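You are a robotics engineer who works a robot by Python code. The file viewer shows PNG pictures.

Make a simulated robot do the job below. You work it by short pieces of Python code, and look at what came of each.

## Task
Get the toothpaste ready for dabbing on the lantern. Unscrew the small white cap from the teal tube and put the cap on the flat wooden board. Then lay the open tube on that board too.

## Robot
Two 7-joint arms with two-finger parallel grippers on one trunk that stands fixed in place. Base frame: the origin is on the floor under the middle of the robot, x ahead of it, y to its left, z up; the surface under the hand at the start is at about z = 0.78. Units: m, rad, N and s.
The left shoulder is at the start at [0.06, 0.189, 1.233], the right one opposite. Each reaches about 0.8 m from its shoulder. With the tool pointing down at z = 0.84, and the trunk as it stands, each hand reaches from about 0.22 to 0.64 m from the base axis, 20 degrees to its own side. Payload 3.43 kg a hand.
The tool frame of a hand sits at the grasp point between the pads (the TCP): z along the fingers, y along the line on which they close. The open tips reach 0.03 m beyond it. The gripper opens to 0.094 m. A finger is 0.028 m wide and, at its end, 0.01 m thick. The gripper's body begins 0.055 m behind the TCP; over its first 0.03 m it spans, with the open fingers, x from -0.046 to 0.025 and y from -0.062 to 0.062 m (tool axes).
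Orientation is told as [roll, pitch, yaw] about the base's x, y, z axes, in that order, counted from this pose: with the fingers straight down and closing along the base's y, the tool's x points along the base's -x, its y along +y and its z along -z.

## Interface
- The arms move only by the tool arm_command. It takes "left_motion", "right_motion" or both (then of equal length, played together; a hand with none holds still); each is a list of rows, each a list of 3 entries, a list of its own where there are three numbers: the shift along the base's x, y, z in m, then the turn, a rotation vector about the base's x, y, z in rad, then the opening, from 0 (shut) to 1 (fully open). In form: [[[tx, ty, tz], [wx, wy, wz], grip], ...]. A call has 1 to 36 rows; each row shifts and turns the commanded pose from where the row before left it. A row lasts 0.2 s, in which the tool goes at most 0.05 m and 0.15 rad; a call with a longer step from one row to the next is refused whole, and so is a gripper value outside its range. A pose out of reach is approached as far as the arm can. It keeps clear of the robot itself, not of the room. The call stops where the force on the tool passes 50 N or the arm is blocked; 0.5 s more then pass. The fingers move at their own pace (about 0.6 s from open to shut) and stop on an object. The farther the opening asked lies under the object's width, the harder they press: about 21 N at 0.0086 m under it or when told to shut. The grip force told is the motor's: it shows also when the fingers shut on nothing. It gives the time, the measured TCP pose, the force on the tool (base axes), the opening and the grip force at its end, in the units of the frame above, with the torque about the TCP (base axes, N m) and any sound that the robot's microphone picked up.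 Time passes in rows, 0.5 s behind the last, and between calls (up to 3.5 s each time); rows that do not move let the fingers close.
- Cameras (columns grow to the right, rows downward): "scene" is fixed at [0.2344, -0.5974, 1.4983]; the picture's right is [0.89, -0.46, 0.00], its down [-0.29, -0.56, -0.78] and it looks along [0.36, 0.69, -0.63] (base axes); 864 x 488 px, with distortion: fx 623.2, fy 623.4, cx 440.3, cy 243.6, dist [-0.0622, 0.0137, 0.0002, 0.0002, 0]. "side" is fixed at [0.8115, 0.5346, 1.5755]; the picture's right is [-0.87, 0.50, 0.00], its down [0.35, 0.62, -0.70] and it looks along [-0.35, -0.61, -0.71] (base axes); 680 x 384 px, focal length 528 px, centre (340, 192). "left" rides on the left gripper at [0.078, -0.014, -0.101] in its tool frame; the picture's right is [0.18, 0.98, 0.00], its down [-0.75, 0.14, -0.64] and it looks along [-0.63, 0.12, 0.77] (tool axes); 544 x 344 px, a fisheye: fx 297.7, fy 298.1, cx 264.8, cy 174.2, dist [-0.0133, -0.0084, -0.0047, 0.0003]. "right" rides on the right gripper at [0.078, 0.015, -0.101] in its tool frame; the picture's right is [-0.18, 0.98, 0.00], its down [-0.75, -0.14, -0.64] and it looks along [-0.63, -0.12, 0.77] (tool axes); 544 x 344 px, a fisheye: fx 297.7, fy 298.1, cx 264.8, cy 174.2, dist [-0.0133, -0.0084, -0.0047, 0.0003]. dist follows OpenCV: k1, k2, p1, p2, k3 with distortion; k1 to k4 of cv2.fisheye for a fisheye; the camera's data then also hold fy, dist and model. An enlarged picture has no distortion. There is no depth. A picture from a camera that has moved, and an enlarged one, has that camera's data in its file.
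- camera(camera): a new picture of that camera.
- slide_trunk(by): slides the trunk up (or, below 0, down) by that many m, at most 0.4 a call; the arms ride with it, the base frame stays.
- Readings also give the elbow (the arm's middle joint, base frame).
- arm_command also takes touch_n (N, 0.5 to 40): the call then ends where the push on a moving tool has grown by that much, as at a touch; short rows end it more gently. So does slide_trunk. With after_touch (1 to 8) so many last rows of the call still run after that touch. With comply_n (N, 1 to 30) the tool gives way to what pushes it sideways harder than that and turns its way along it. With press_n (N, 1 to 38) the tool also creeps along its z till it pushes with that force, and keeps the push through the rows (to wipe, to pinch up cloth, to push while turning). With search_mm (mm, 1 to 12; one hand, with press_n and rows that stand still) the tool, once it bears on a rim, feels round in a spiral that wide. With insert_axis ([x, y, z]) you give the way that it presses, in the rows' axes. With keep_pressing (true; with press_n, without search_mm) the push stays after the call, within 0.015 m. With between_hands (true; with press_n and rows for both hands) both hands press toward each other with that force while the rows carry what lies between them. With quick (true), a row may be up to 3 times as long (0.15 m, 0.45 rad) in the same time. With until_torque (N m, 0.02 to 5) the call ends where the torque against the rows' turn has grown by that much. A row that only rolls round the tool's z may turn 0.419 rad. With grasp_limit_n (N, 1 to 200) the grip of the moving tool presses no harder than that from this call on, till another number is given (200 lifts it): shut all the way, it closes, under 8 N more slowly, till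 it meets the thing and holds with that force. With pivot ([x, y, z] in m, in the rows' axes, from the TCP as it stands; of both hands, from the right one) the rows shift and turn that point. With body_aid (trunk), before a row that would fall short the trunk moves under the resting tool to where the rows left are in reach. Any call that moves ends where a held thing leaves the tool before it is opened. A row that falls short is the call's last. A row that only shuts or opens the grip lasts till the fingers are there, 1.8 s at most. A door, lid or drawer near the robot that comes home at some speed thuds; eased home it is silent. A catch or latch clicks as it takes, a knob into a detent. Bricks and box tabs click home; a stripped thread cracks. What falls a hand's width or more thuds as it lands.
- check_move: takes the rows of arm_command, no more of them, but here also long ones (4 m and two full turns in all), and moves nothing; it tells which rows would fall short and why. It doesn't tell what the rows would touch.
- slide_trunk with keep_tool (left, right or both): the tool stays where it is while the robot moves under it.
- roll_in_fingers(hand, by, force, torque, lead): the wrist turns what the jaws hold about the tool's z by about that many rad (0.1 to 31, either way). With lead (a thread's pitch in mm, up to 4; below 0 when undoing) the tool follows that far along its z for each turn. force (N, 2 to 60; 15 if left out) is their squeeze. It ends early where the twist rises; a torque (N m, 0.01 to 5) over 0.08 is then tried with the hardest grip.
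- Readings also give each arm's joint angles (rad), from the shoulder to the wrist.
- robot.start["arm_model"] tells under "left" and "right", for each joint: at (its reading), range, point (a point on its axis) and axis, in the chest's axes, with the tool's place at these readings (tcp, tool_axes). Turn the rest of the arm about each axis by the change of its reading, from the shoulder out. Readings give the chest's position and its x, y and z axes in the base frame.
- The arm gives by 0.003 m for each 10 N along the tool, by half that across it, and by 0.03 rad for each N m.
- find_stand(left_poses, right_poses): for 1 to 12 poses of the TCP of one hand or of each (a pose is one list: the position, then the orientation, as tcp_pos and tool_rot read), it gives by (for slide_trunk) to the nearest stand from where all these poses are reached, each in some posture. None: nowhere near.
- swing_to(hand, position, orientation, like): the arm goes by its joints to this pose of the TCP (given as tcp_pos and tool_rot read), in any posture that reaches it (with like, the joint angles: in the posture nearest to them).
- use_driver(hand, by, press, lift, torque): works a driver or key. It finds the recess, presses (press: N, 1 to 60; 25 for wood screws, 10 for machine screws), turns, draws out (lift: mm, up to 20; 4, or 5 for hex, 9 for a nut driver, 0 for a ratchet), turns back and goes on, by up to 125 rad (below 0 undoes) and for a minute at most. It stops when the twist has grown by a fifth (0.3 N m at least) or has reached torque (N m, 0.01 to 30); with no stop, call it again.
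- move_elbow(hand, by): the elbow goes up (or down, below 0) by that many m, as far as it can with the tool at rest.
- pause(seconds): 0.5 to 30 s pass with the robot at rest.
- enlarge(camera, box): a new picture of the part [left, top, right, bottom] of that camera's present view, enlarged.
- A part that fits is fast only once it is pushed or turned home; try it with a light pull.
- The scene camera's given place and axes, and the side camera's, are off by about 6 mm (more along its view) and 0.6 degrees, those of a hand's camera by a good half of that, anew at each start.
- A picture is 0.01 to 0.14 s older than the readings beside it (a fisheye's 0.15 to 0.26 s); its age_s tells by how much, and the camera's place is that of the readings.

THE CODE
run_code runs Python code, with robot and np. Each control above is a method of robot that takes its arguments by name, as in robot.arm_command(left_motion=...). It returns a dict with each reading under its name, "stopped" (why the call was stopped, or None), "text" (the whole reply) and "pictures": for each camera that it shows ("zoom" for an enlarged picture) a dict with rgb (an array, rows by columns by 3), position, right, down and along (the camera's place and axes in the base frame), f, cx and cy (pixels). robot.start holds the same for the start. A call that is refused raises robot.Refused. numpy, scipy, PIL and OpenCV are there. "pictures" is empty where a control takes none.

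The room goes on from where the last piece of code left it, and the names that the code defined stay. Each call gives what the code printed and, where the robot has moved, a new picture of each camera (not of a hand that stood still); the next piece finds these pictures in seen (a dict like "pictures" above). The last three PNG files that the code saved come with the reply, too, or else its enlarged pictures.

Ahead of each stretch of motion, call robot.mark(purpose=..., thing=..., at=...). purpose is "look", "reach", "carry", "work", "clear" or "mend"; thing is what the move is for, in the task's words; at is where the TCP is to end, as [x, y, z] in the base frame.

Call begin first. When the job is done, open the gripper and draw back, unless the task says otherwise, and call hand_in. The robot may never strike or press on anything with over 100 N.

Request:
begin()

```text
The code runs in /workdir/runs/start0.
time: 0.0
left_tcp_pos: [0.5341, 0.2577, 1.0197]
left_tool_rot: [0.0, 0.001, -0.001]
left_force: [0.4, 0.5, 0.5]
left_ft_torque: [-0.01, -0.01, 0.0]
left_finger_gap: 0.094
left_grip_force: 0.1
left_joint angles: [0.145, 0.855, 0.096, 1.452, 0.0, 0.737, -0.145]
left_elbow: [0.327, 0.2296, 1.3992]
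right_tcp_pos: [0.4438, -0.1436, 1.0845]
right_tool_rot: [-0.001, 0.001, 0.001]
right_force: [0.1, 0.0, 0.6]
right_ft_torque: [-0.02, 0.01, -0.04]
right_finger_gap: 0.0938
right_grip_force: 0.0
right_joint angles: [-0.117, 0.321, 0.428, 1.696, 0.0, 0.696, 0.117]
right_elbow: [0.2423, -0.1677, 1.4801]
trunk travel left (down, up): [-0.805, 0.185]
chest position: [0.0021, 0.0, 1.2328]
chest axes: [[1.0, 0.0, -0.0021], [0.0, 1.0, -0.0003], [0.0021, 0.0003, 1.0]]
at 0 s; pictures: scene, right, left, side
```

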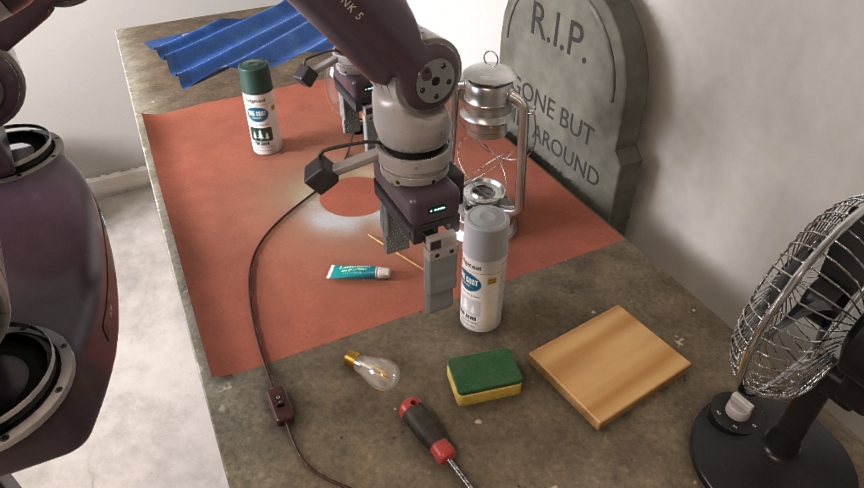

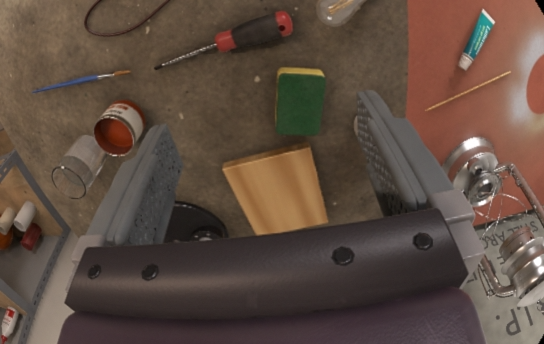

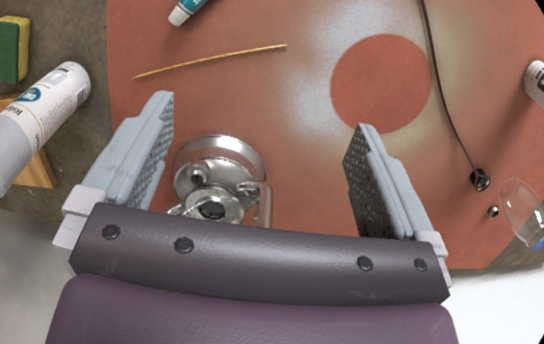

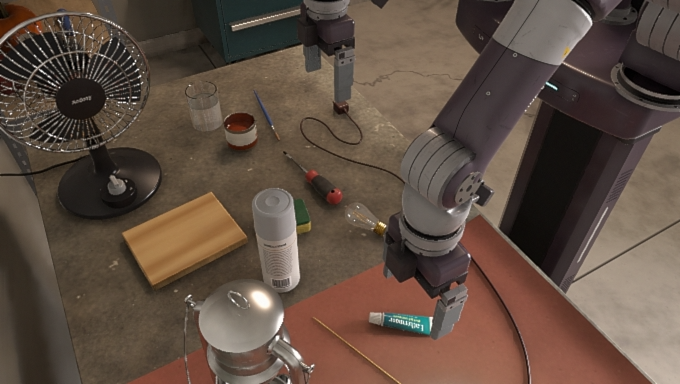

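```python
import json
print(robot.start.keys())
for k,v in robot.start['pictures'].items():
    print(k,{a:(b if a!='rgb' else b.shape) for a,b in v.items()})
print(robot.start['arm_model'])
from PIL import Image
z1=robot.enlarge(camera='scene',box=[310,235,430,303]);Image.fromarray(z1['pictures']['zoom']['rgb']).save('a.png')
z2=robot.enlarge(camera='side',box=[350,290,460,352]);Image.fromarray(z2['pictures']['zoom']['rgb']).save('b.png')
z3=robot.enlarge(camera='right',box=[420,0,540,80]);Image.fromarray(z3['pictures']['zoom']['rgb']).save('c.png')
for z in (z1,z2,z3): print({a:(b if a!='rgb' else b.shape) for a,b in z['pictures']['zoom'].items()})
```

```text
dict_keys(['stopped', 'text', 'time', 'left_tcp_pos', 'left_tool_rot', 'left_force', 'left_ft_torque', 'left_finger_gap', 'left_grip_force', 'left_joint angles', 'left_elbow', 'right_tcp_pos', 'right_tool_rot', 'right_force', 'right_ft_torque', 'right_finger_gap', 'right_grip_force', 'right_joint angles', 'right_elbow', 'trunk travel left (down, up)', 'chest position', 'chest axes', 'pictures', 'arm_model'])
scene {'position': array([ 0.2344, -0.5974,  1.4983]), 'right': array([ 0.8898, -0.4564,  0.    ]), 'down': array([-0.2865, -0.5586, -0.7784]), 'along': array([ 0.3552,  0.6926, -0.6278]), 'f': 623.2, 'cx': 440.3, 'cy': 243.6, 'fy': 623.4, 'dist': array([-0.0622,  0.0137,  0.0002,  0.0002,  0.    ]), 'model': 'radial', 'age_s': 0.057, 'rgb': (488, 864, 3)}
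right {'position': array([ 0.3663, -0.1294,  1.1859]), 'right': array([ 0.1839,  0.9829, -0.0022]), 'down': array([ 0.7544, -0.1397,  0.6414]), 'along': array([ 0.6301, -0.1196, -0.7672]), 'f': 297.7, 'cx': 264.8, 'cy': 174.2, 'fy': 298.1, 'dist': array([-0.0133, -0.0084, -0.0047,  0.0003]), 'model': 'fisheye', 'age_s': 0.219, 'rgb': (344, 544, 3)}
left {'position': array([0.4571, 0.244 , 1.1205]), 'right': array([-1.843e-01,  9.828e-01, -3.000e-04]), 'down': array([0.7542, 0.1416, 0.6412]), 'along': array([ 0.6302,  0.118 , -0.7674]), 'f': 297.7, 'cx': 264.8, 'cy': 174.2, 'fy': 298.1, 'dist': array([-0.0133, -0.0084, -0.0047,  0.0003]), 'model': 'fisheye', 'age_s': 0.171, 'rgb': (344, 544, 3)}
side {'position': array([0.8115, 0.5346, 1.5755]), 'right': array([-0.8677,  0.4971,  0.    ]), 'down': array([ 0.355 ,  0.6197, -0.7   ]), 'along': array([-0.348 , -0.6074, -0.7142]), 'f': 527.5, 'cx': 340.0, 'cy': 192.0, 'age_s': 0.068, 'rgb': (384, 680, 3)}
{'left': {'at': [0.14434, 0.85573, 0.09582, 1.45159, 0.0007, 0.73723, -0.14504], 'range': [[-2.25147, 2.25147], [-0.31416, 2.70526], [-0.45379, 1.65806], [0.03491, 2.56563], [-2.86234, 2.86234], [-2.00713, 0.95993], [-3.00197, 3.00197]], 'point': [[0.0576, 0.1885, -0.0994], [0.0574, 0.1884, 0.0006], [0.1758, 0.2056, 0.1049], [0.3235, 0.2271, 0.1692], [0.4067, 0.2392, 0.1287], [0.5295, 0.257, -0.0071], [0.5297, 0.257, -0.0771]], 'axis': [[-0.0021, -0.0003, 1.0], [-0.1438, 0.9896, 0.0], [-0.1438, 0.9896, 0.0], [-0.1438, 0.9896, 0.0], [-0.6676, -0.097, 0.7381], [-0.1444, 0.9895, -0.0005], [-0.0033, 0.0, 1.0]], 'slides': [False, False, False, False, False, False, False], 'tcp': [0.5301, 0.257, -0.2121], 'tool_axes': [[-1.0, 0.0002, -0.0033], [0.0002, 1.0, 0.0], [0.0033, 0.0, -1.0]]}, 'right': {'at': [-0.11729, 0.32114, 0.42691,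 1.69663, -0.00017, 0.69586, 0.11729], 'range': [[-2.25147, 2.25147], [-0.31416, 2.70526], [-0.45379, 1.65806], [0.03491, 2.56563], [-2.86234, 2.86234], [-2.00713, 0.95993], [-3.00197, 3.00197]], 'point': [[0.0576, -0.1892, -0.0995], [0.0574, -0.1892, 0.0005], [0.1069, -0.1834, 0.1512], [0.2392, -0.1678, 0.2443], [0.3208, -0.1582, 0.2003], [0.4384, -0.1444, 0.0595], [0.4386, -0.1443, -0.0105]], 'axis': [[0.0021, 0.0003, -1.0], [-0.117, 0.9931, 0.0001], [-0.117, 0.9931, 0.0001], [-0.117, 0.9931, 0.0001], [0.639, 0.0754, -0.7655], [-0.1172, 0.9931, -0.0001], [0.0032, 0.0003, -1.0]], 'slides': [False, False, False, False, False, False, False], 'tcp': [0.439, -0.1443, -0.1455], 'tool_axes': [[-1.0, -0.0001, -0.0032], [-0.0001, 1.0, 0.0003], [0.0032, 0.0003, -1.0]]}}
{'position': array([ 0.2344, -0.5974,  1.4983]), 'right': array([ 0.8898, -0.4564,  0.    ]), 'down': array([-0.2865, -0.5586, -0.7784]), 'along': array([ 0.3552,  0.6926, -0.6278]), 'f': 4449.0, 'cx': 935.3, 'cy': 61.3, 'age_s': 0.057, 'rgb': (486, 864, 3)}
{'position': array([0.8115, 0.5346, 1.5755]), 'right': array([-0.8677,  0.4971,  0.    ]), 'down': array([ 0.355 ,  0.6197, -0.7   ]), 'along': array([-0.348 , -0.6074, -0.7142]), 'f': 3261.0, 'cx': -61.8, 'cy': -605.5, 'age_s': 0.068, 'rgb': (384, 680, 3)}
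{'position': array([ 0.3663, -0.1294,  1.1859]), 'right': array([ 0.1839,  0.9829, -0.0022]), 'down': array([ 0.7544, -0.1397,  0.6414]), 'along': array([ 0.6301, -0.1196, -0.7672]), 'f': 305.7, 'cx': -111.8, 'cy': 655.4, 'age_s': 0.219, 'rgb': (544, 544, 3)}
at 0 s; pictures: a.png, b.png, c.png
```

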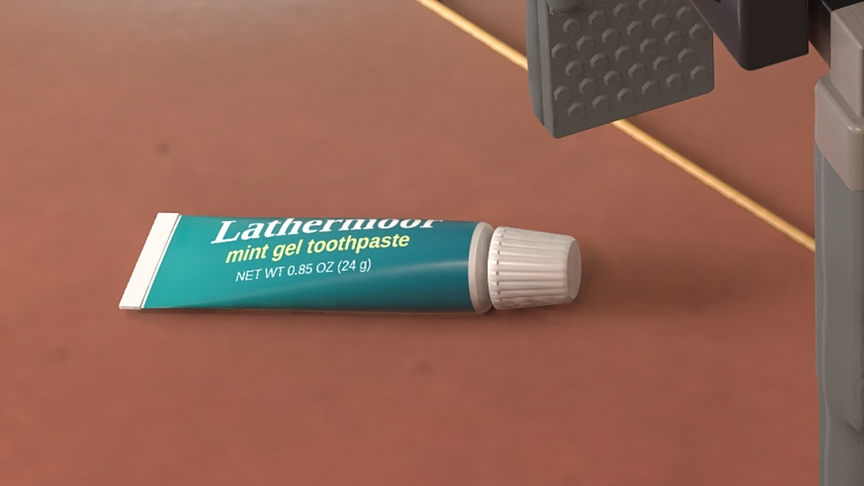

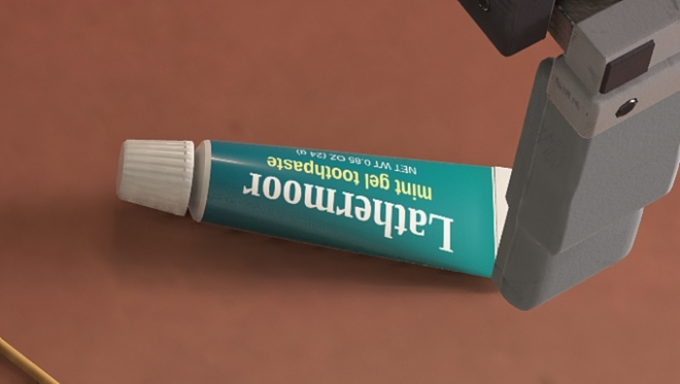

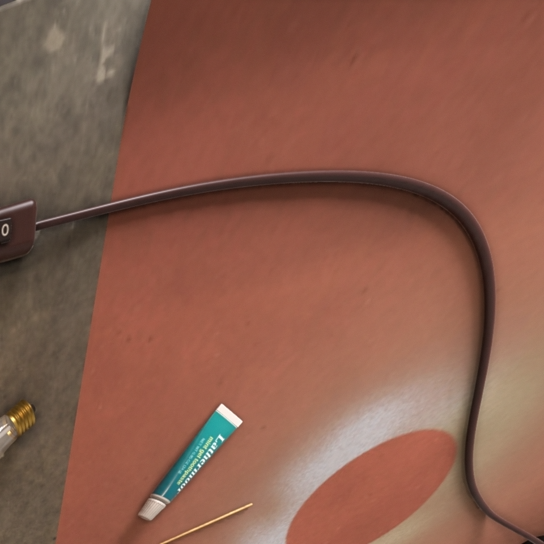

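```python
import cv2
from scipy.spatial.transform import Rotation as Rot
def ray(c,u,v):
    fx=c['f'];fy=c.get('fy',fx)
    K=np.array([[fx,0,c['cx']],[0,fy,c['cy']],[0,0,1.]])
    p=np.array([[[u,v]]],float)
    if c.get('model')=='fisheye': n=cv2.fisheye.undistortPoints(p,K,np.array(c['dist']).reshape(4,1))[0,0]
    elif c.get('model'): n=cv2.undistortPoints(p,K,np.array(c['dist']))[0,0]
    else: n=np.array([(u-c['cx'])/fx,(v-c['cy'])/fy])
    d=n[0]*np.array(c['right'])+n[1]*np.array(c['down'])+np.array(c['along'])
    return np.array(c['position']),d/np.linalg.norm(d)
def onz(c,u,v,z):
    o,d=ray(c,u,v);return o+d*(z-o[2])/d[2]
def tri(*rs):
    A=np.zeros((3,3));b=np.zeros(3)
    for o,d in rs:
        M=np.eye(3)-np.outer(d,d);A+=M;b+=M@o
    p=np.linalg.solve(A,b)
    return p,[np.linalg.norm(np.cross(p-o,d)) for o,d in rs]
def proj(c,P):
    P=np.atleast_2d(P)-np.array(c['position'])
    q=np.stack([P@c['right'],P@c['down'],P@c['along']],1)
    fx=c['f'];fy=c.get('fy',fx)
    K=np.array([[fx,0,c['cx']],[0,fy,c['cy']],[0,0,1.]])
    if c.get('model')=='fisheye': return cv2.fisheye.projectPoints(q[:,None,:],np.zeros(3),np.zeros(3),K,np.array(c['dist']).reshape(4,1))[0][:,0]
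    return cv2.projectPoints(q,np.zeros(3),np.zeros(3),K,np.array(c['dist']) if c.get('model') else None)[0][:,0]
np.set_printoptions(precision=4,suppress=True)
Z1,Z2,Z3=[z['pictures']['zoom'] for z in (z1,z2,z3)]
S=robot.start['pictures']
print('cap tip',tri(ray(Z1,574,268),ray(Z2,121,170),ray(Z3,145,517)))
print('cap tip',tri(ray(Z1,574,268),ray(Z2,121,170)))
print('cap base',tri(ray(Z1,496,268),ray(Z2,190,178),ray(Z3,155,502)))
print('tail near (-x)',tri(ray(Z1,120,307),ray(Z3,222,404)))
print('tail far',tri(ray(Z1,158,213),ray(Z3,243,421)))
for z in (.78,.79,.80):
    print(z,onz(Z1,574,268,z),onz(Z1,496,268,z),onz(Z1,139,260,z), onz(Z2,121,170,z),onz(Z2,190,178,z))
z4=robot.enlarge(camera='left',box=[140,0,240,60]);Image.fromarray(z4['pictures']['zoom']['rgb']).save('a.png')
z5=robot.enlarge(camera='scene',box=[430,190,730,440]);Image.fromarray(z5['pictures']['zoom']['rgb']).save('b.png')
z6=robot.enlarge(camera='side',box=[100,170,340,310]);Image.fromarray(z6['pictures']['zoom']['rgb']).save('c.png')
```

```text
cap tip (array([0.5286, 0.1528, 0.7918]), [np.float64(0.006827429947709634), np.float64(0.005770756146156297), np.float64(0.0035857439091325923)])
cap tip (array([0.5273, 0.151 , 0.7892]), [np.float64(0.005819106313099358), np.float64(0.005819106313099591)])
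cap base (array([0.513 , 0.1624, 0.7892]), [np.float64(0.007169583563950809), np.float64(0.005095597416042537), np.float64(0.00309382607089977)])
tail near (-x) (array([0.4331, 0.2274, 0.7546]), [np.float64(0.0035144594986769267), np.float64(0.003514459498676978)])
tail far (array([0.4537, 0.2581, 0.7541]), [np.float64(0.0035109882484345312), np.float64(0.0035109882484345915)])
0.78 [0.5261 0.1639 0.78  ] [0.5092 0.1726 0.78  ] [0.433 0.215 0.78 ] [0.5295 0.1442 0.78  ] [0.5143 0.1558 0.78  ]
0.79 [0.522  0.1533 0.79  ] [0.5054 0.1618 0.79  ] [0.4302 0.2037 0.79  ] [0.533  0.1491 0.79  ] [0.518  0.1606 0.79  ]
0.8 [0.518  0.1427 0.8   ] [0.5016 0.1511 0.8   ] [0.4274 0.1924 0.8   ] [0.5366 0.154  0.8   ] [0.5217 0.1654 0.8   ]
at 0 s; pictures: a.png, b.png, c.png
```

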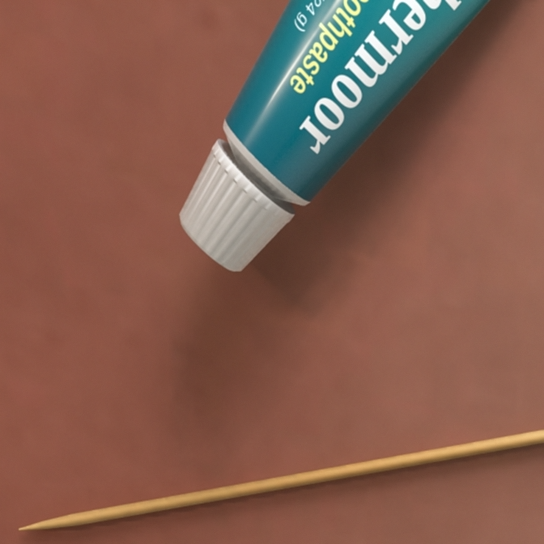

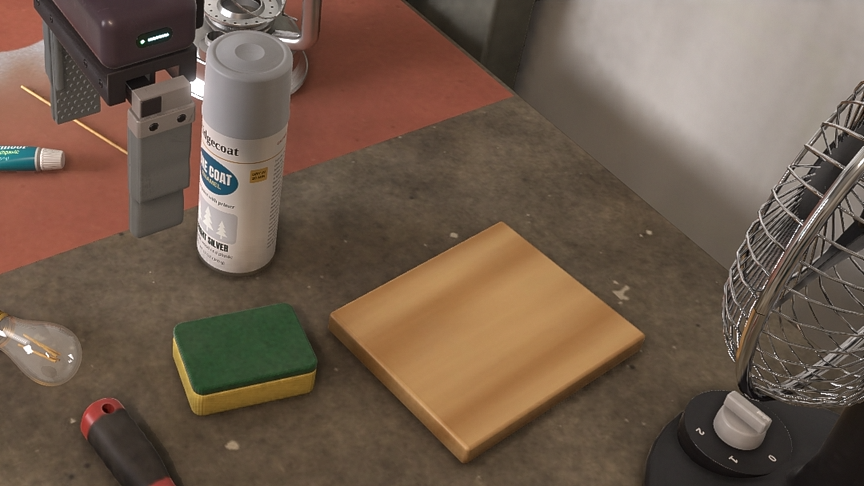

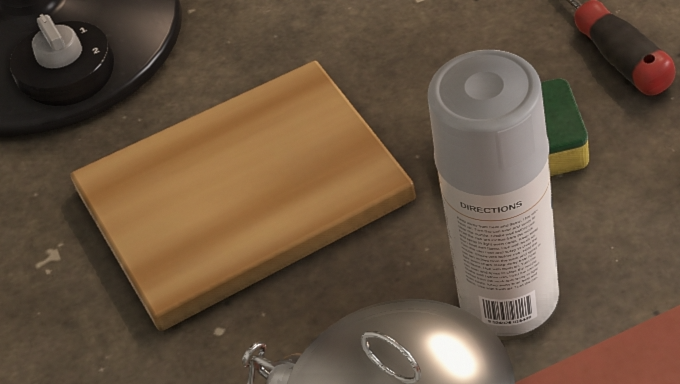

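```python
Z4,Z5,Z6=[z['pictures']['zoom'] for z in (z4,z5,z6)]
def zoom(cam,box,name=None):
    z=robot.enlarge(camera=cam,box=box)['pictures']['zoom']
    if name: Image.fromarray(z['rgb']).save(name)
    return z
Z7=zoom('right',[200,50,360,210],'a.png')
Z8=zoom('right',[415,5,525,115],'b.png')
Z9=zoom('left',[110,0,310,120],'c.png')
```

```text
at 0 s; pictures: a.png, b.png, c.png
```

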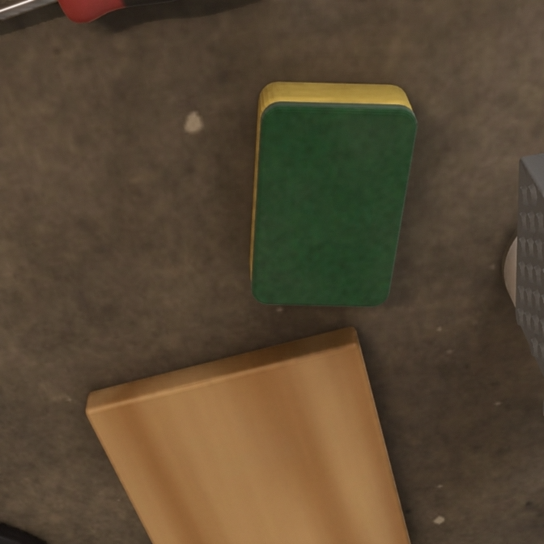

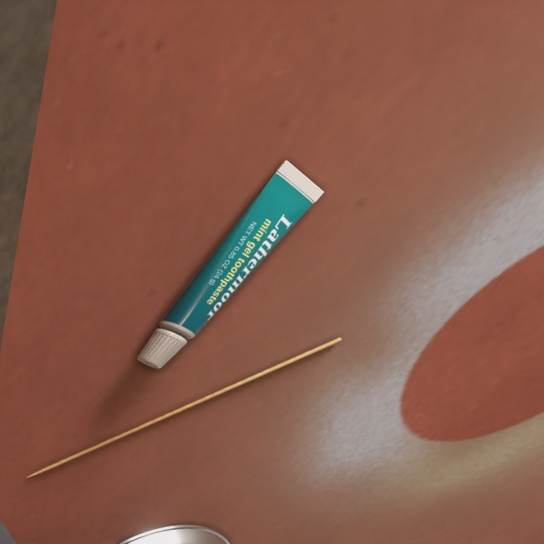

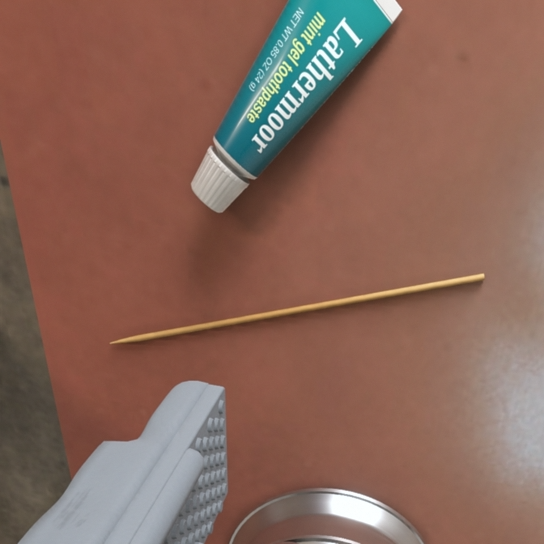

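```python
Z10=zoom('scene',[320,200,520,320],'a.png')
Z11=zoom('side',[300,270,480,384],'b.png')
Z12=zoom('left',[140,0,330,190],'c.png')
```

```text
at 0 s; pictures: a.png, b.png, c.png
```

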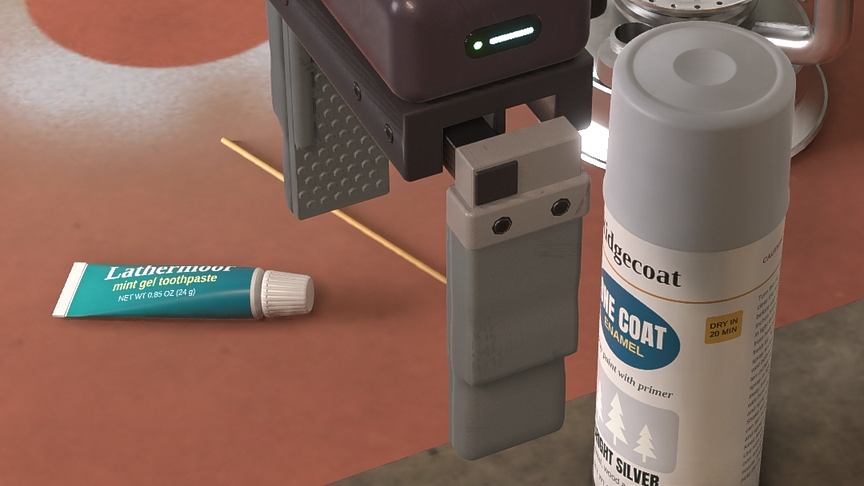

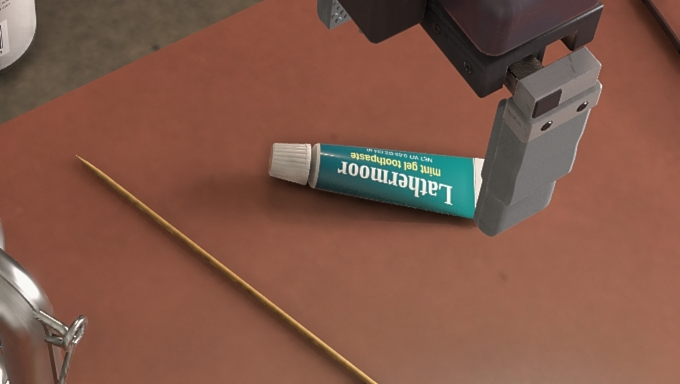

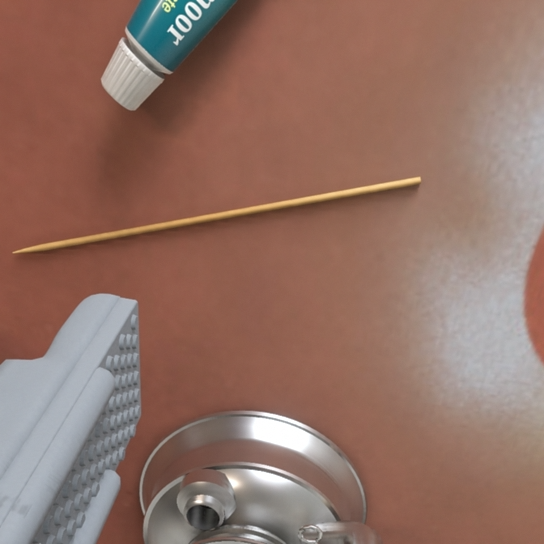

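```python
from scipy.optimize import least_squares
obs={
'captip':[('scene',Z1,574,268),('side',Z2,121,170),('right',Z8,149,362),('left',Z4,210,244)],
'capbase':[('scene',Z1,496,268),('side',Z2,190,178),('right',Z8,171,335),('left',Z4,256,178)],
'tailA':[('scene',Z1,120,308),('right',Z8,286,160)],
'tailB':[('scene',Z1,158,213),('right',Z8,324,193),('left',Z9,402,10)],
'skewtip':[('side',Z11,76,155),('right',Z8,26,478),('left',Z4,18,530)],
'skewend':[('scene',Z10,221,140),('right',Z8,341,340),('left',Z9,484,277)],
'bA':[('scene',Z5,331,316),('side',Z6,414,184),('right',Z7,358,342)],
'bB':[('scene',Z5,502,221),('side',Z6,159,317)],
'bC':[('scene',Z5,646,334),('side',Z6,71,174)],
'bD':[('scene',Z5,467,450),('side',Z6,317,60),('right',Z7,86,411)],
'can':[('scene',Z10,704,67),('side',Z6,484,86)],
'spot1':[('scene',Z5,233,445),('right',Z7,193,122)],
'spot2':[('scene',Z5,454,235),('right',Z7,438,520),('side',Z6,219,332)],
}
cams=['scene','side','right','left']
def corr(c,p):
    R=Rot.from_rotvec(p[3:]).as_matrix();d=dict(c)
    d['position']=np.array(c['position'])+p[:3]
    for k in('right','down','along'): d[k]=R@np.array(c[k])
    return d
names=list(obs)
P0=np.array([tri(*[ray(c,u,v) for _,c,u,v in obs[n]])[0] for n in names])
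known=[('scene',Z10,344,206,np.array([0.4438,-0.1436+0.0469,1.0545]),0.002)]
def res(x):
    cp=x[:24].reshape(4,6);P=x[24:].reshape(-1,3);r=[]
    for i,n in enumerate(names):
        for cn,c,u,v in obs[n]:
            o,d=ray(corr(c,cp[cams.index(cn)]),u,v);r+=list(np.cross(P[i]-o,d)/0.0007)
    for cn,c,u,v,p,s in known:
        o,d=ray(corr(c,cp[cams.index(cn)]),u,v);r+=list(np.cross(p-o,d)/s)
    for i,s in enumerate([1,1,.55,.55]):
        r+=list(cp[i,:3]/(0.004*s))+list(cp[i,3:]/(0.006*s))
    zs=[P[names.index(k),2] for k in ('bA','bB','bC','bD')]
    r+=list((np.array(zs)-np.mean(zs))/0.0005)
    r+=[(P[names.index('skewtip'),2]-P[names.index('skewend'),2])/.0005,(P[names.index('spot1'),2]-P[names.index('spot2'),2])/.0005,(P[names.index('skewtip'),2]-P[names.index('spot2'),2]-.002)/.001]
    return np.array(r)
s=least_squares(res,np.r_[np.zeros(24),P0.ravel()])
CP=dict(zip(cams,s.x[:24].reshape(4,6)));PT=dict(zip(names,s.x[24:].reshape(-1,3)))
print(s.cost)
for k in CP:print(k,CP[k])
for k in PT:print(k,PT[k])
```

```text
13.219304706717766
scene [ 0.0015 -0.0013  0.0015  0.0001 -0.0094  0.0012]
side [-0.0009  0.0006  0.0018  0.0035  0.0039  0.0001]
right [ 0.0003  0.0003 -0.0027  0.0006  0.0025 -0.0003]
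left [-0.0006 -0.001   0.0006 -0.0011  0.     -0.0017]
captip [0.5293 0.1534 0.7931]
capbase [0.514  0.1636 0.7913]
tailA [0.4302 0.1993 0.7836]
tailB [0.4504 0.2293 0.7829]
skewtip [0.6104 0.0959 0.7808]
skewend [0.5416 0.2849 0.7808]
bA [ 0.6415 -0.1094  0.7955]
bB [ 0.8278 -0.0877  0.796 ]
bC [ 0.8466 -0.2349  0.7961]
bD [ 0.6583 -0.2565  0.7961]
can [ 0.6203 -0.0009  0.9837]
spot1 [ 0.5207 -0.1695  0.7788]
spot2 [ 0.7963 -0.0702  0.7787]
at 0 s; pictures: none, as the robot has not moved
```

```python
Z13=zoom('scene',[250,20,530,330],'a.png')
Z14=zoom('side',[340,100,540,345],'b.png')
Z15=zoom('scene',[280,30,400,160],'c.png')
def C(c,n): return corr(c,CP[n])
print('sponge top corners')
print(tri(ray(C(Z5,'scene'),172,323),ray(C(Z7,'right'),417,106)))
print(tri(ray(C(Z5,'scene'),290,302),ray(C(Z7,'right'),388,306)))
print(tri(ray(C(Z5,'scene'),321,368),ray(C(Z7,'right'),251,304)))
print(tri(ray(C(Z5,'scene'),195,396),ray(C(Z7,'right'),262,102),ray(C(Z6,'side'),566,78)))
print('lantern ring',tri(ray(C(S['scene'],'scene'),491,57),ray(C(S['side'],'side'),238,298)))
print('fan hub',onz(C(S['side'],'side'),110,183,.79), 'knob',tri(ray(C(S['scene'],'scene'),740,402),ray(C(S['side'],'side'),117,184)))
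print('table edge',onz(C(S['scene'],'scene'),228,486,.779),onz(C(S['scene'],'scene'),117,30,.779))
print('cable',[onz(C(S['scene'],'scene'),u,v,.781) for u,v in((250,280),(260,340),(265,235))])
```

```text
sponge top corners
(array([ 0.5188, -0.0758,  0.8136]), [np.float64(0.001340708081595499), np.float64(0.0013407080815954788)])
(array([ 0.6138, -0.0934,  0.8083]), [np.float64(0.0002693731827651821), np.float64(0.00026937318276507233)])
(array([ 0.6006, -0.1575,  0.8079]), [np.float64(0.0005590254024795889), np.float64(0.000559025402479599)])
(array([ 0.507 , -0.1378,  0.8066]), [np.float64(0.0005660686156401256), np.float64(0.0003482070666256358), np.float64(0.0008522175083616274)])
lantern ring (array([0.7503, 0.2224, 1.1128]), [np.float64(0.000621290239022436), np.float64(0.0006212902390223599)])
fan hub [ 0.8347 -0.3938  0.79  ] knob (array([ 0.8224, -0.3343,  0.8328]), [np.float64(0.0006721947092818793), np.float64(0.0006721947092818635)])
table edge [ 0.1912 -0.1135  0.779 ] [0.2055 1.6998 0.779 ]
cable [array([0.3111, 0.2562, 0.781 ]), array([0.2912, 0.1109, 0.781 ]), array([0.3671, 0.3696, 0.781 ])]
at 0 s; pictures: a.png, b.png, c.png
```

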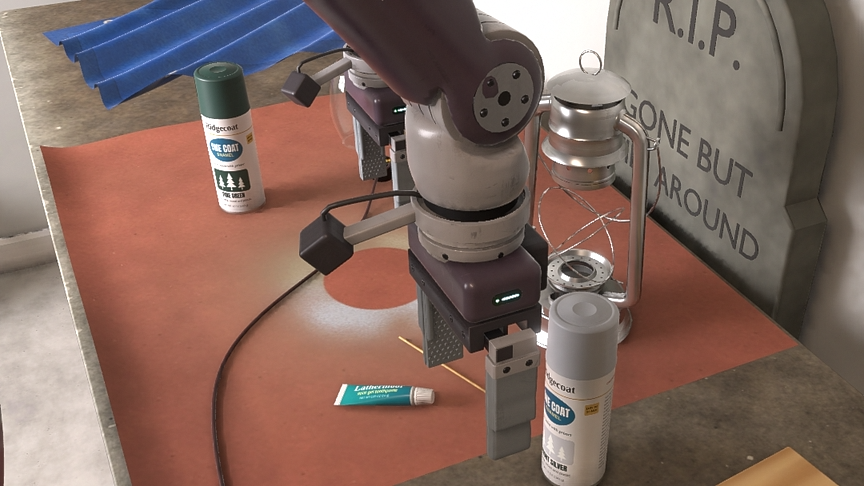

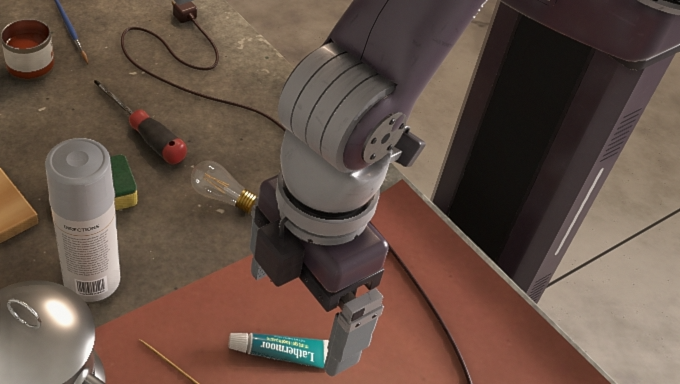

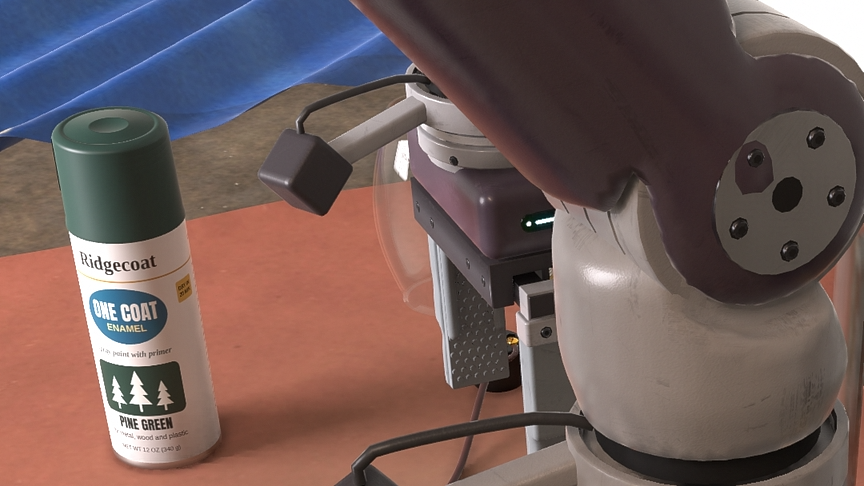

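```python
R0=np.diag([-1.,1,-1])
def rpy2R(r): return Rot.from_euler('xyz',r).as_matrix()@R0
def R2rpy(R): return Rot.from_matrix(R@R0.T).as_euler('xyz')
def lean(yaw,l): return rpy2R([0,-np.radians(l),np.radians(yaw)])
print(lean(-30,45))
AM=robot.start['arm_model']
def fk(hand,q,chest=(0.0021,0,1.2328)):
    m=AM[hand];R=np.eye(3);t=np.zeros(3);pts=[]
    for i in range(7):
        p=np.array(m['point'][i]);a=np.array(m['axis'][i]);a=a/np.linalg.norm(a)
        pts.append(R@p+t)
        Ri=Rot.from_rotvec(a*(q[i]-m['at'][i])).as_matrix()
        t=t+R@(p-Ri@p);R=R@Ri
    CA=np.array(robot.start['chest axes']).T
    return CA@(R@np.array(m['tcp'])+t)+chest,CA@R@np.array(m['tool_axes']).T,np.array(pts)@CA.T+chest
print(fk('left',robot.start['left_joint angles']))
best=max(((np.linalg.norm(np.subtract(*fk('left',[0,1,a,b,0,0,0])[2][[5,1]])),a,b) for a in np.linspace(-.45,.3,16) for b in np.linspace(.035,.6,12)))
print(best)
for l in (35,40,45,50):
  for xy in ((0.68,-0.16),(0.69,-0.17),(0.70,-0.17),(0.71,-0.17),(0.72,-0.17)):
    try:
        r=robot.find_stand(left_poses=[[xy[0],xy[1],0.83,0,-np.radians(l),np.radians(-29)]])
        print(l,xy,r['text'][:150].replace('\n',' | '))
    except Exception as e: print(l,xy,e)
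for l in (10,15,20,25,30):
  for xy in ((0.68,-0.22),(0.695,-0.22)):
    try:
        r=robot.find_stand(right_poses=[[xy[0],xy[1],0.83,0,-np.radians(l),0]])
        print('R',l,xy,r['text'][:150].replace('\n',' | '))
    except Exception as e: print(l,xy,e)
```

```text
[[-0.6124  0.5     0.6124]
 [ 0.3536  0.866  -0.3536]
 [-0.7071 -0.     -0.7071]]
(array([0.5317, 0.2573, 1.0197]), array([[-1.    ,  0.    ,  0.0015],
       [ 0.    ,  1.    ,  0.0002],
       [-0.0015,  0.0002, -1.    ]]), array([[0.0595, 0.1885, 1.1332],
       [0.0595, 0.1884, 1.2332],
       [0.178 , 0.2057, 1.3374],
       [0.3258, 0.2273, 1.4014],
       [0.4089, 0.2395, 1.3608],
       [0.5315, 0.2573, 1.2247],
       [0.5315, 0.2573, 1.1547]]))
(np.float64(0.594013568908498), np.float64(-0.2), np.float64(0.34318181818181814))
35 (0.68, -0.16) by: None
35 (0.69, -0.17) by: None
35 (0.7, -0.17) by: None
35 (0.71, -0.17) by: None
35 (0.72, -0.17) by: None
40 (0.68, -0.16) by: None
40 (0.69, -0.17) by: None
40 (0.7, -0.17) by: None
40 (0.71, -0.17) by: None
40 (0.72, -0.17) by: None
45 (0.68, -0.16) by: None
45 (0.69, -0.17) by: None
45 (0.7, -0.17) by: None
45 (0.71, -0.17) by: None
45 (0.72, -0.17) by: None
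50 (0.68, -0.16) by: -0.2
50 (0.69, -0.17) by: None
50 (0.7, -0.17) by: None
50 (0.71, -0.17) by: None
50 (0.72, -0.17) by: None
R 10 (0.68, -0.22) by: None
R 10 (0.695, -0.22) by: None
R 15 (0.68, -0.22) by: None
R 15 (0.695, -0.22) by: None
R 20 (0.68, -0.22) by: -0.2
R 20 (0.695, -0.22) by: None
R 25 (0.68, -0.22) by: -0.2
R 25 (0.695, -0.22) by: -0.2
R 30 (0.68, -0.22) by: -0.2
R 30 (0.695, -0.22) by: -0.2
at 0 s; pictures: scene, side
```

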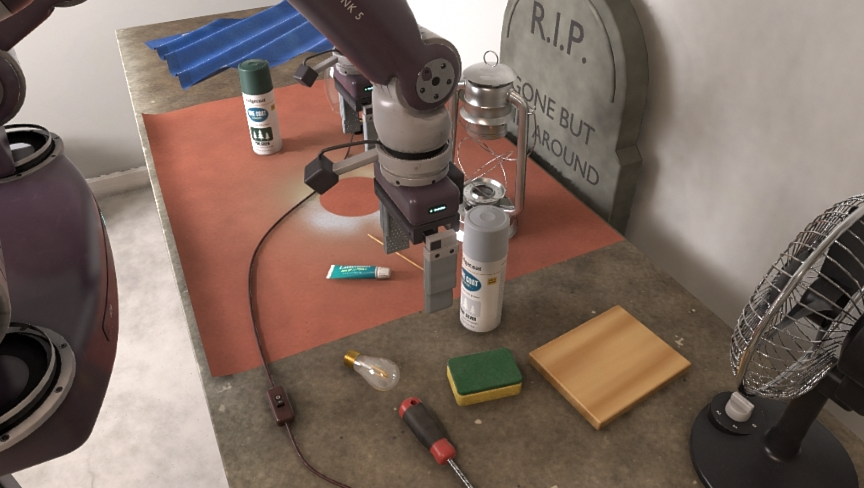

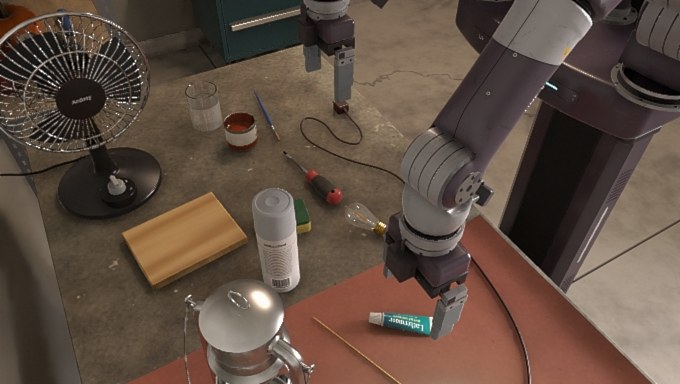

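```python
ST=dict(robot.start)
def cur(h): return np.array(ST[h+'_tcp_pos']),rpy2R(ST[h+'_tool_rot'])
def row(p0,R0_,p1,R1,g): return [list(map(float,np.subtract(p1,p0))),list(map(float,Rot.from_matrix(R1@R0_.T).as_rotvec())),float(g)]
p,R=cur('left')
for l,xy in ((45,(0.68,-0.16)),(45,(0.69,-0.17)),(45,(0.70,-0.17)),(45,(0.72,-0.17)),(50,(0.70,-0.17)),(50,(0.71,-0.17))):
    R1=lean(-29,l);p1=np.array([*xy,1.03])
    r=robot.check_move(left_motion=[row(p,R,p1,R1,1)])
    print(l,xy,np.linalg.norm(p1-0.205*R1[:,2]-[.06,.189,1.233]),r['text'])
```

```text
45 (0.68, -0.16) 0.5694906844802318 every row is in reach
45 (0.69, -0.17) 0.5830595739342729 every row is in reach
45 (0.7, -0.17) 0.5917117741775276 every row is in reach
45 (0.72, -0.17) 0.6091399983485903 left hand would fall short: row 1 (row 1: the arm is stretched; short by 0.025 m and 0.052 rad; no clear posture reaches the last pose from here; with body_aid the robot looks for a place from which the rows are in reach)
50 (0.7, -0.17) 0.5811576054081954 every row is in reach
50 (0.71, -0.17) 0.5898280870738118 every row is in reach
at 0 s; pictures: scene, side
```

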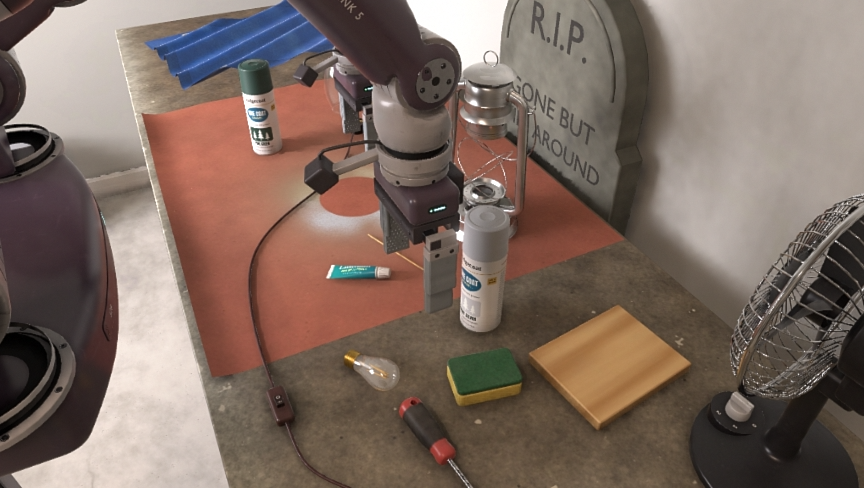

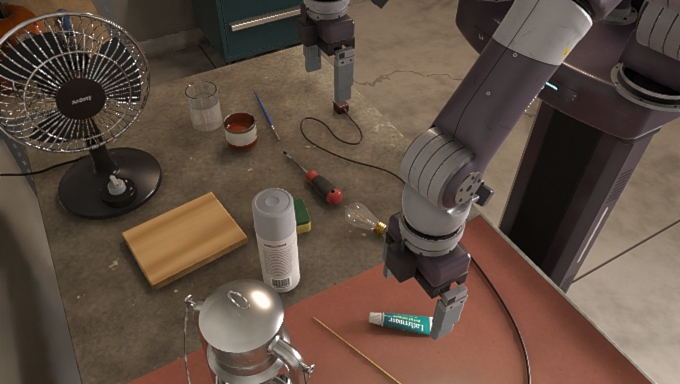

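```python
def ik(hand,p,R,q0,dz=0,w=0.01):
    rg=np.array(AM[hand]['range']);q0=np.array(q0,float)
    def f(q):
        pp,RR,_=fk(hand,q,(0.0021,0,1.2328+dz))
        return np.r_[(pp-p)*5,Rot.from_matrix(RR@R.T).as_rotvec(),w*(q-q0)*[.1,.1,1,.1,.1,.1,.1]]
    s=least_squares(f,np.clip(q0,rg[:,0]+.02,rg[:,1]-.02),bounds=(rg[:,0]+.01,rg[:,1]-.01))
    return s.x,np.linalg.norm(s.fun[:6])
tail=(PT['tailA']+PT['tailB'])/2; ax=PT['captip']-tail; L=np.linalg.norm(ax); ax/=L
yaw=np.degrees(np.arctan2(ax[1],ax[0]));print(tail,ax,L,yaw,np.degrees(np.arcsin(ax[2])))
Rg=lean(yaw,50);pg=tail+ax*0.050;pg[2]=0.812
ppre=pg-0.03*Rg[:,2]+[0,0,0.035]
q,e=ik('left',ppre,Rg,[0.3,0.8,0.4,1.7,-0.8,-0.8,0.8]);print('pre',ppre,q,e);qpre=q
q,e=ik('left',pg,Rg,q);print('grasp',pg,q,e)
T_ax=Rg.T@ax;T_tip=Rg.T@(PT['captip']-pg);print(T_ax,T_tip)
for yw,l,pl in ((-60,115,(0.42,0.06,0.98)),(-70,110,(0.41,0.04,0.97)),(-80,105,(0.40,0.04,0.96)),(-90,100,(0.40,0.04,0.95)),(-75,105,(0.40,0.02,0.95))):
    Rl=lean(yw,l);pl=np.array(pl)
    ql,e=ik('left',pl,Rl,q);a=Rl@T_ax;tip=pl+Rl@T_tip
    z=-a;x=np.array([-1.,0,0]);x=x-z*(x@z);x/=np.linalg.norm(x);Rr=np.c_[x,np.cross(z,x),z]
    pr=tip+a*0.015
    qr,e2=ik('right',pr,Rr,robot.start['right_joint angles'])
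    print(yw,l,'L',ql,round(e,3),'wrist',fk('left',ql)[2][5],'cam',pl+Rl@[.078,-.014,-.101],'\n    R',qr,round(e2,3),pr,a)
Z16=zoom('side',[0,0,260,230],'a.png')
Z17=zoom('scene',[640,160,864,488],'b.png')
```

```text
[0.4403 0.2143 0.7833] [ 0.8218 -0.5625  0.0907] 0.1082741170995215 -34.393249447999686 5.203471979809683
pre [0.4624 0.1991 0.8663] [ 0.3487  1.1352  0.4041  1.7769 -0.8464 -0.9818 -0.1705] 1.8656377912584644e-06
grasp [0.4814 0.1862 0.812 ] [ 0.2874  1.3122  0.4034  1.5562 -0.8125 -0.9588 -0.1233] 3.647660405488985e-07
[-0.7096 -0.      0.7046] [-0.0228 -0.      0.0566]
-60 115 L [ 0.121   1.1253  1.2503  0.7418 -1.1582 -1.9971  0.0244] 0.0 wrist [0.3271 0.221  0.8935] cam [0.3786 0.1037 0.8666] 
    R [-0.3412  0.6008  0.4277  1.4141  0.472   0.8221 -0.0304] 0.0 [0.4434 0.0195 1.0387] [ 0.1693 -0.2933  0.9409]
-70 110 L [ 0.114   1.4576  0.4043  1.4564 -1.4025 -1.9554 -0.1854] 0.0 wrist [0.3441 0.221  0.9   ] cam [0.3735 0.0993 0.8622] 
    R [-0.2462  0.573   0.4302  1.5862  0.683   0.7222 -0.3423] 0.0 [ 0.4277 -0.0086  1.0244] [ 0.1434 -0.3941  0.9078]
-80 105 L [ 0.151   1.4339  0.4032  1.4015 -1.5734 -1.8336 -0.1004] 0.0 wrist [0.3656 0.235  0.907 ] cam [0.3728 0.1138 0.8585] 
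    R [-0.1974  0.5683  0.434   1.7388  0.9876  0.6375 -0.7052] 0.0 [ 0.4098 -0.0154  1.0097] [ 0.0863 -0.4894  0.8678]
-90 100 L [ 0.1557  1.4205  0.4017  1.2902 -1.7214 -1.7497  0.0293] 0.0 wrist [0.4    0.2419 0.9145] cam [0.386  0.1259 0.8556] 
    R [-0.1514  0.5949  0.4384  1.8548  1.3569  0.6154 -1.1271] 0.0 [ 0.4    -0.0203  0.9946] [ 0.     -0.5707  0.8212]
-75 105 L [ 0.0788  1.467   0.4039  1.4318 -1.4328 -1.8584 -0.1652] 0.0 wrist [0.3487 0.2113 0.897 ] cam [0.3665 0.0911 0.8485] 
    R [-0.1472  0.6148  0.4329  1.6856  0.894   0.6858 -0.6701] 0.0 [ 0.4146 -0.0343  0.9997] [ 0.1286 -0.48    0.8678]
at 0 s; pictures: a.png, b.png
```

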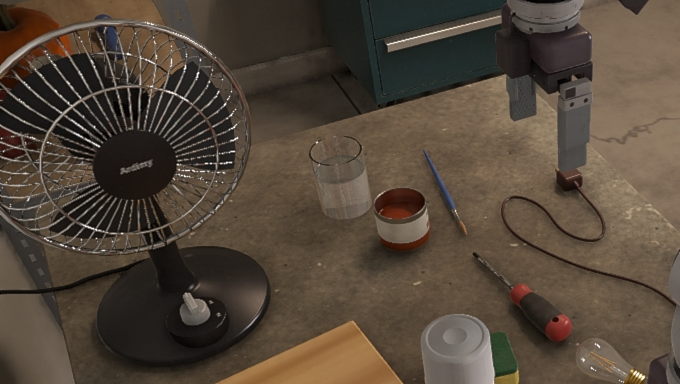

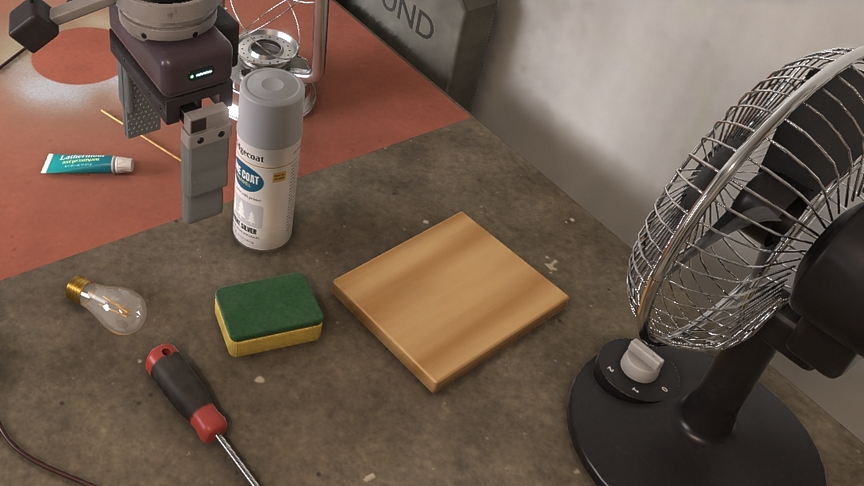

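```python
q0=np.array(robot.start['left_joint angles'])
for t in np.linspace(0,1,7):
    pp,RR,pts=fk('left',q0+(qpre-q0)*t);print(pp,pp+RR@[.09,-.014,-.11])
def upd(r,show=True):
    ST.update({k:v for k,v in r.items() if k not in('pictures',)})
    if show: print(r['text'])
    return r
robot.mark(purpose='reach',thing='teal tube',at=list(map(float,pg)))
r=upd(robot.swing_to(hand='left',position=list(map(float,ppre)),orientation=list(map(float,R2rpy(Rg))),like=list(map(float,qpre))))
```

```text
[0.5317 0.2573 1.0197] [0.4415 0.2433 1.1296]
[0.536  0.2874 0.972 ] [0.432  0.2729 1.0688]
[0.5356 0.3009 0.9316] [0.4194 0.2962 1.0145]
[0.5292 0.2962 0.8983] [0.4042 0.309  0.9662]
[0.515  0.2745 0.874 ] [0.3858 0.3087 0.9243]
[0.4924 0.2399 0.8621] [0.3636 0.2945 0.8906]
[0.4624 0.1991 0.8663] [0.3372 0.2679 0.868 ]
time: 2.8
left_tcp_pos: [0.4628, 0.1998, 0.8665]
left_tool_rot: [0.006, -0.87, -0.598]
left_force: [0.1, -0.1, 0.5]
left_ft_torque: [0.0, 0.03, -0.01]
left_finger_gap: 0.094
left_grip_force: 0.0
left_joint angles: [0.346, 1.1, 0.461, 1.752, -0.838, -0.979, -0.173]
left_elbow: [0.3407, 0.2895, 1.2709]
right_tcp_pos: [0.4436, -0.1435, 1.0847]
right_tool_rot: [-0.002, 0.001, 0.001]
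right_force: [0.0, -0.8, 0.5]
right_ft_torque: [0.0, 0.0, -0.05]
right_finger_gap: 0.0938
right_grip_force: 0.0
right_joint angles: [-0.117, 0.323, 0.426, 1.695, 0.0, 0.698, 0.117]
right_elbow: [0.2423, -0.1677, 1.4801]
trunk travel left (down, up): [-0.805, 0.185]
chest position: [0.0018, 0.0002, 1.2328]
chest axes: [[1.0, 0.0, -0.0019], [0.0, 1.0, -0.0005], [0.0019, 0.0005, 1.0]]
at 3 s; pictures: scene, left, side
```

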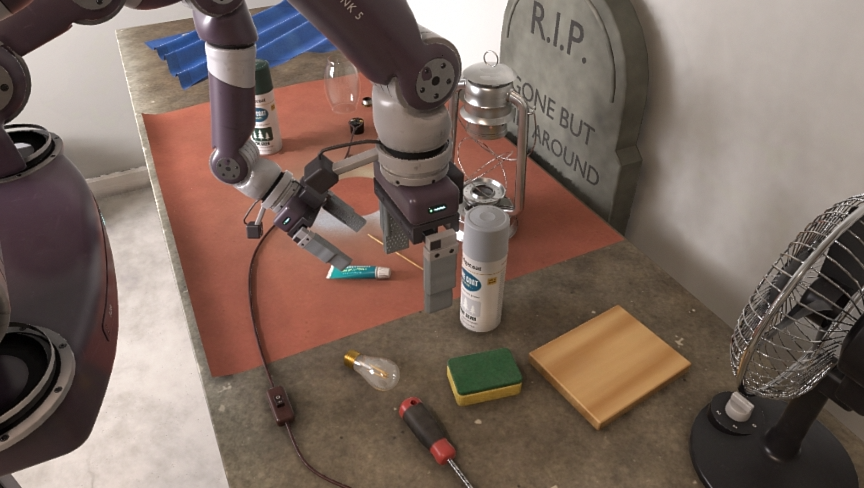

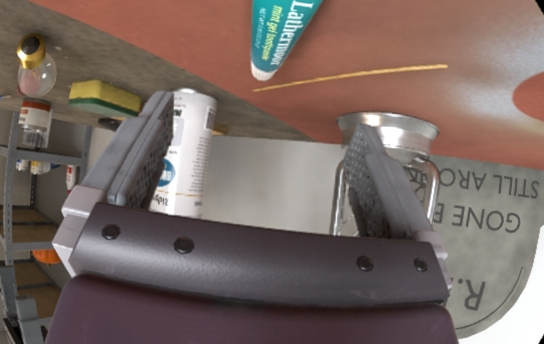

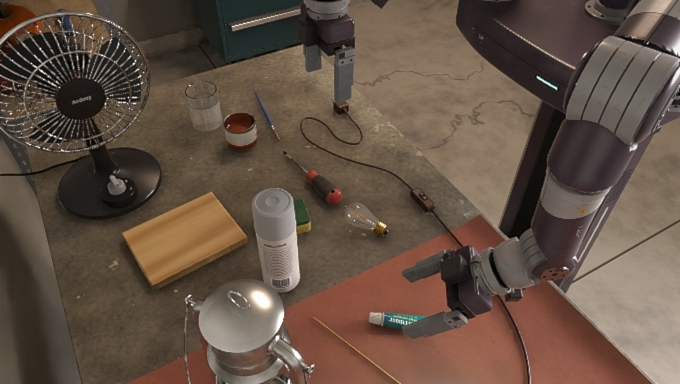

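```python
Z18=zoom('left',[215,0,345,130],'a.png')
Z19=zoom('left',[390,20,490,120],'b.png')
Z20=zoom('scene',[225,180,405,300],'c.png')
print(proj(Z18,np.array([PT['skewtip'],PT['captip'],PT['capbase'],tail+ax*.05])),proj(Z19,PT['skewend']))
```

```text
[[168.9398 397.7927]
 [208.0791 319.386 ]
 [220.2003 274.3304]
 [259.9714 143.5115]] [[256.0988 288.7337]]
at 3 s; pictures: a.png, b.png, c.png
```

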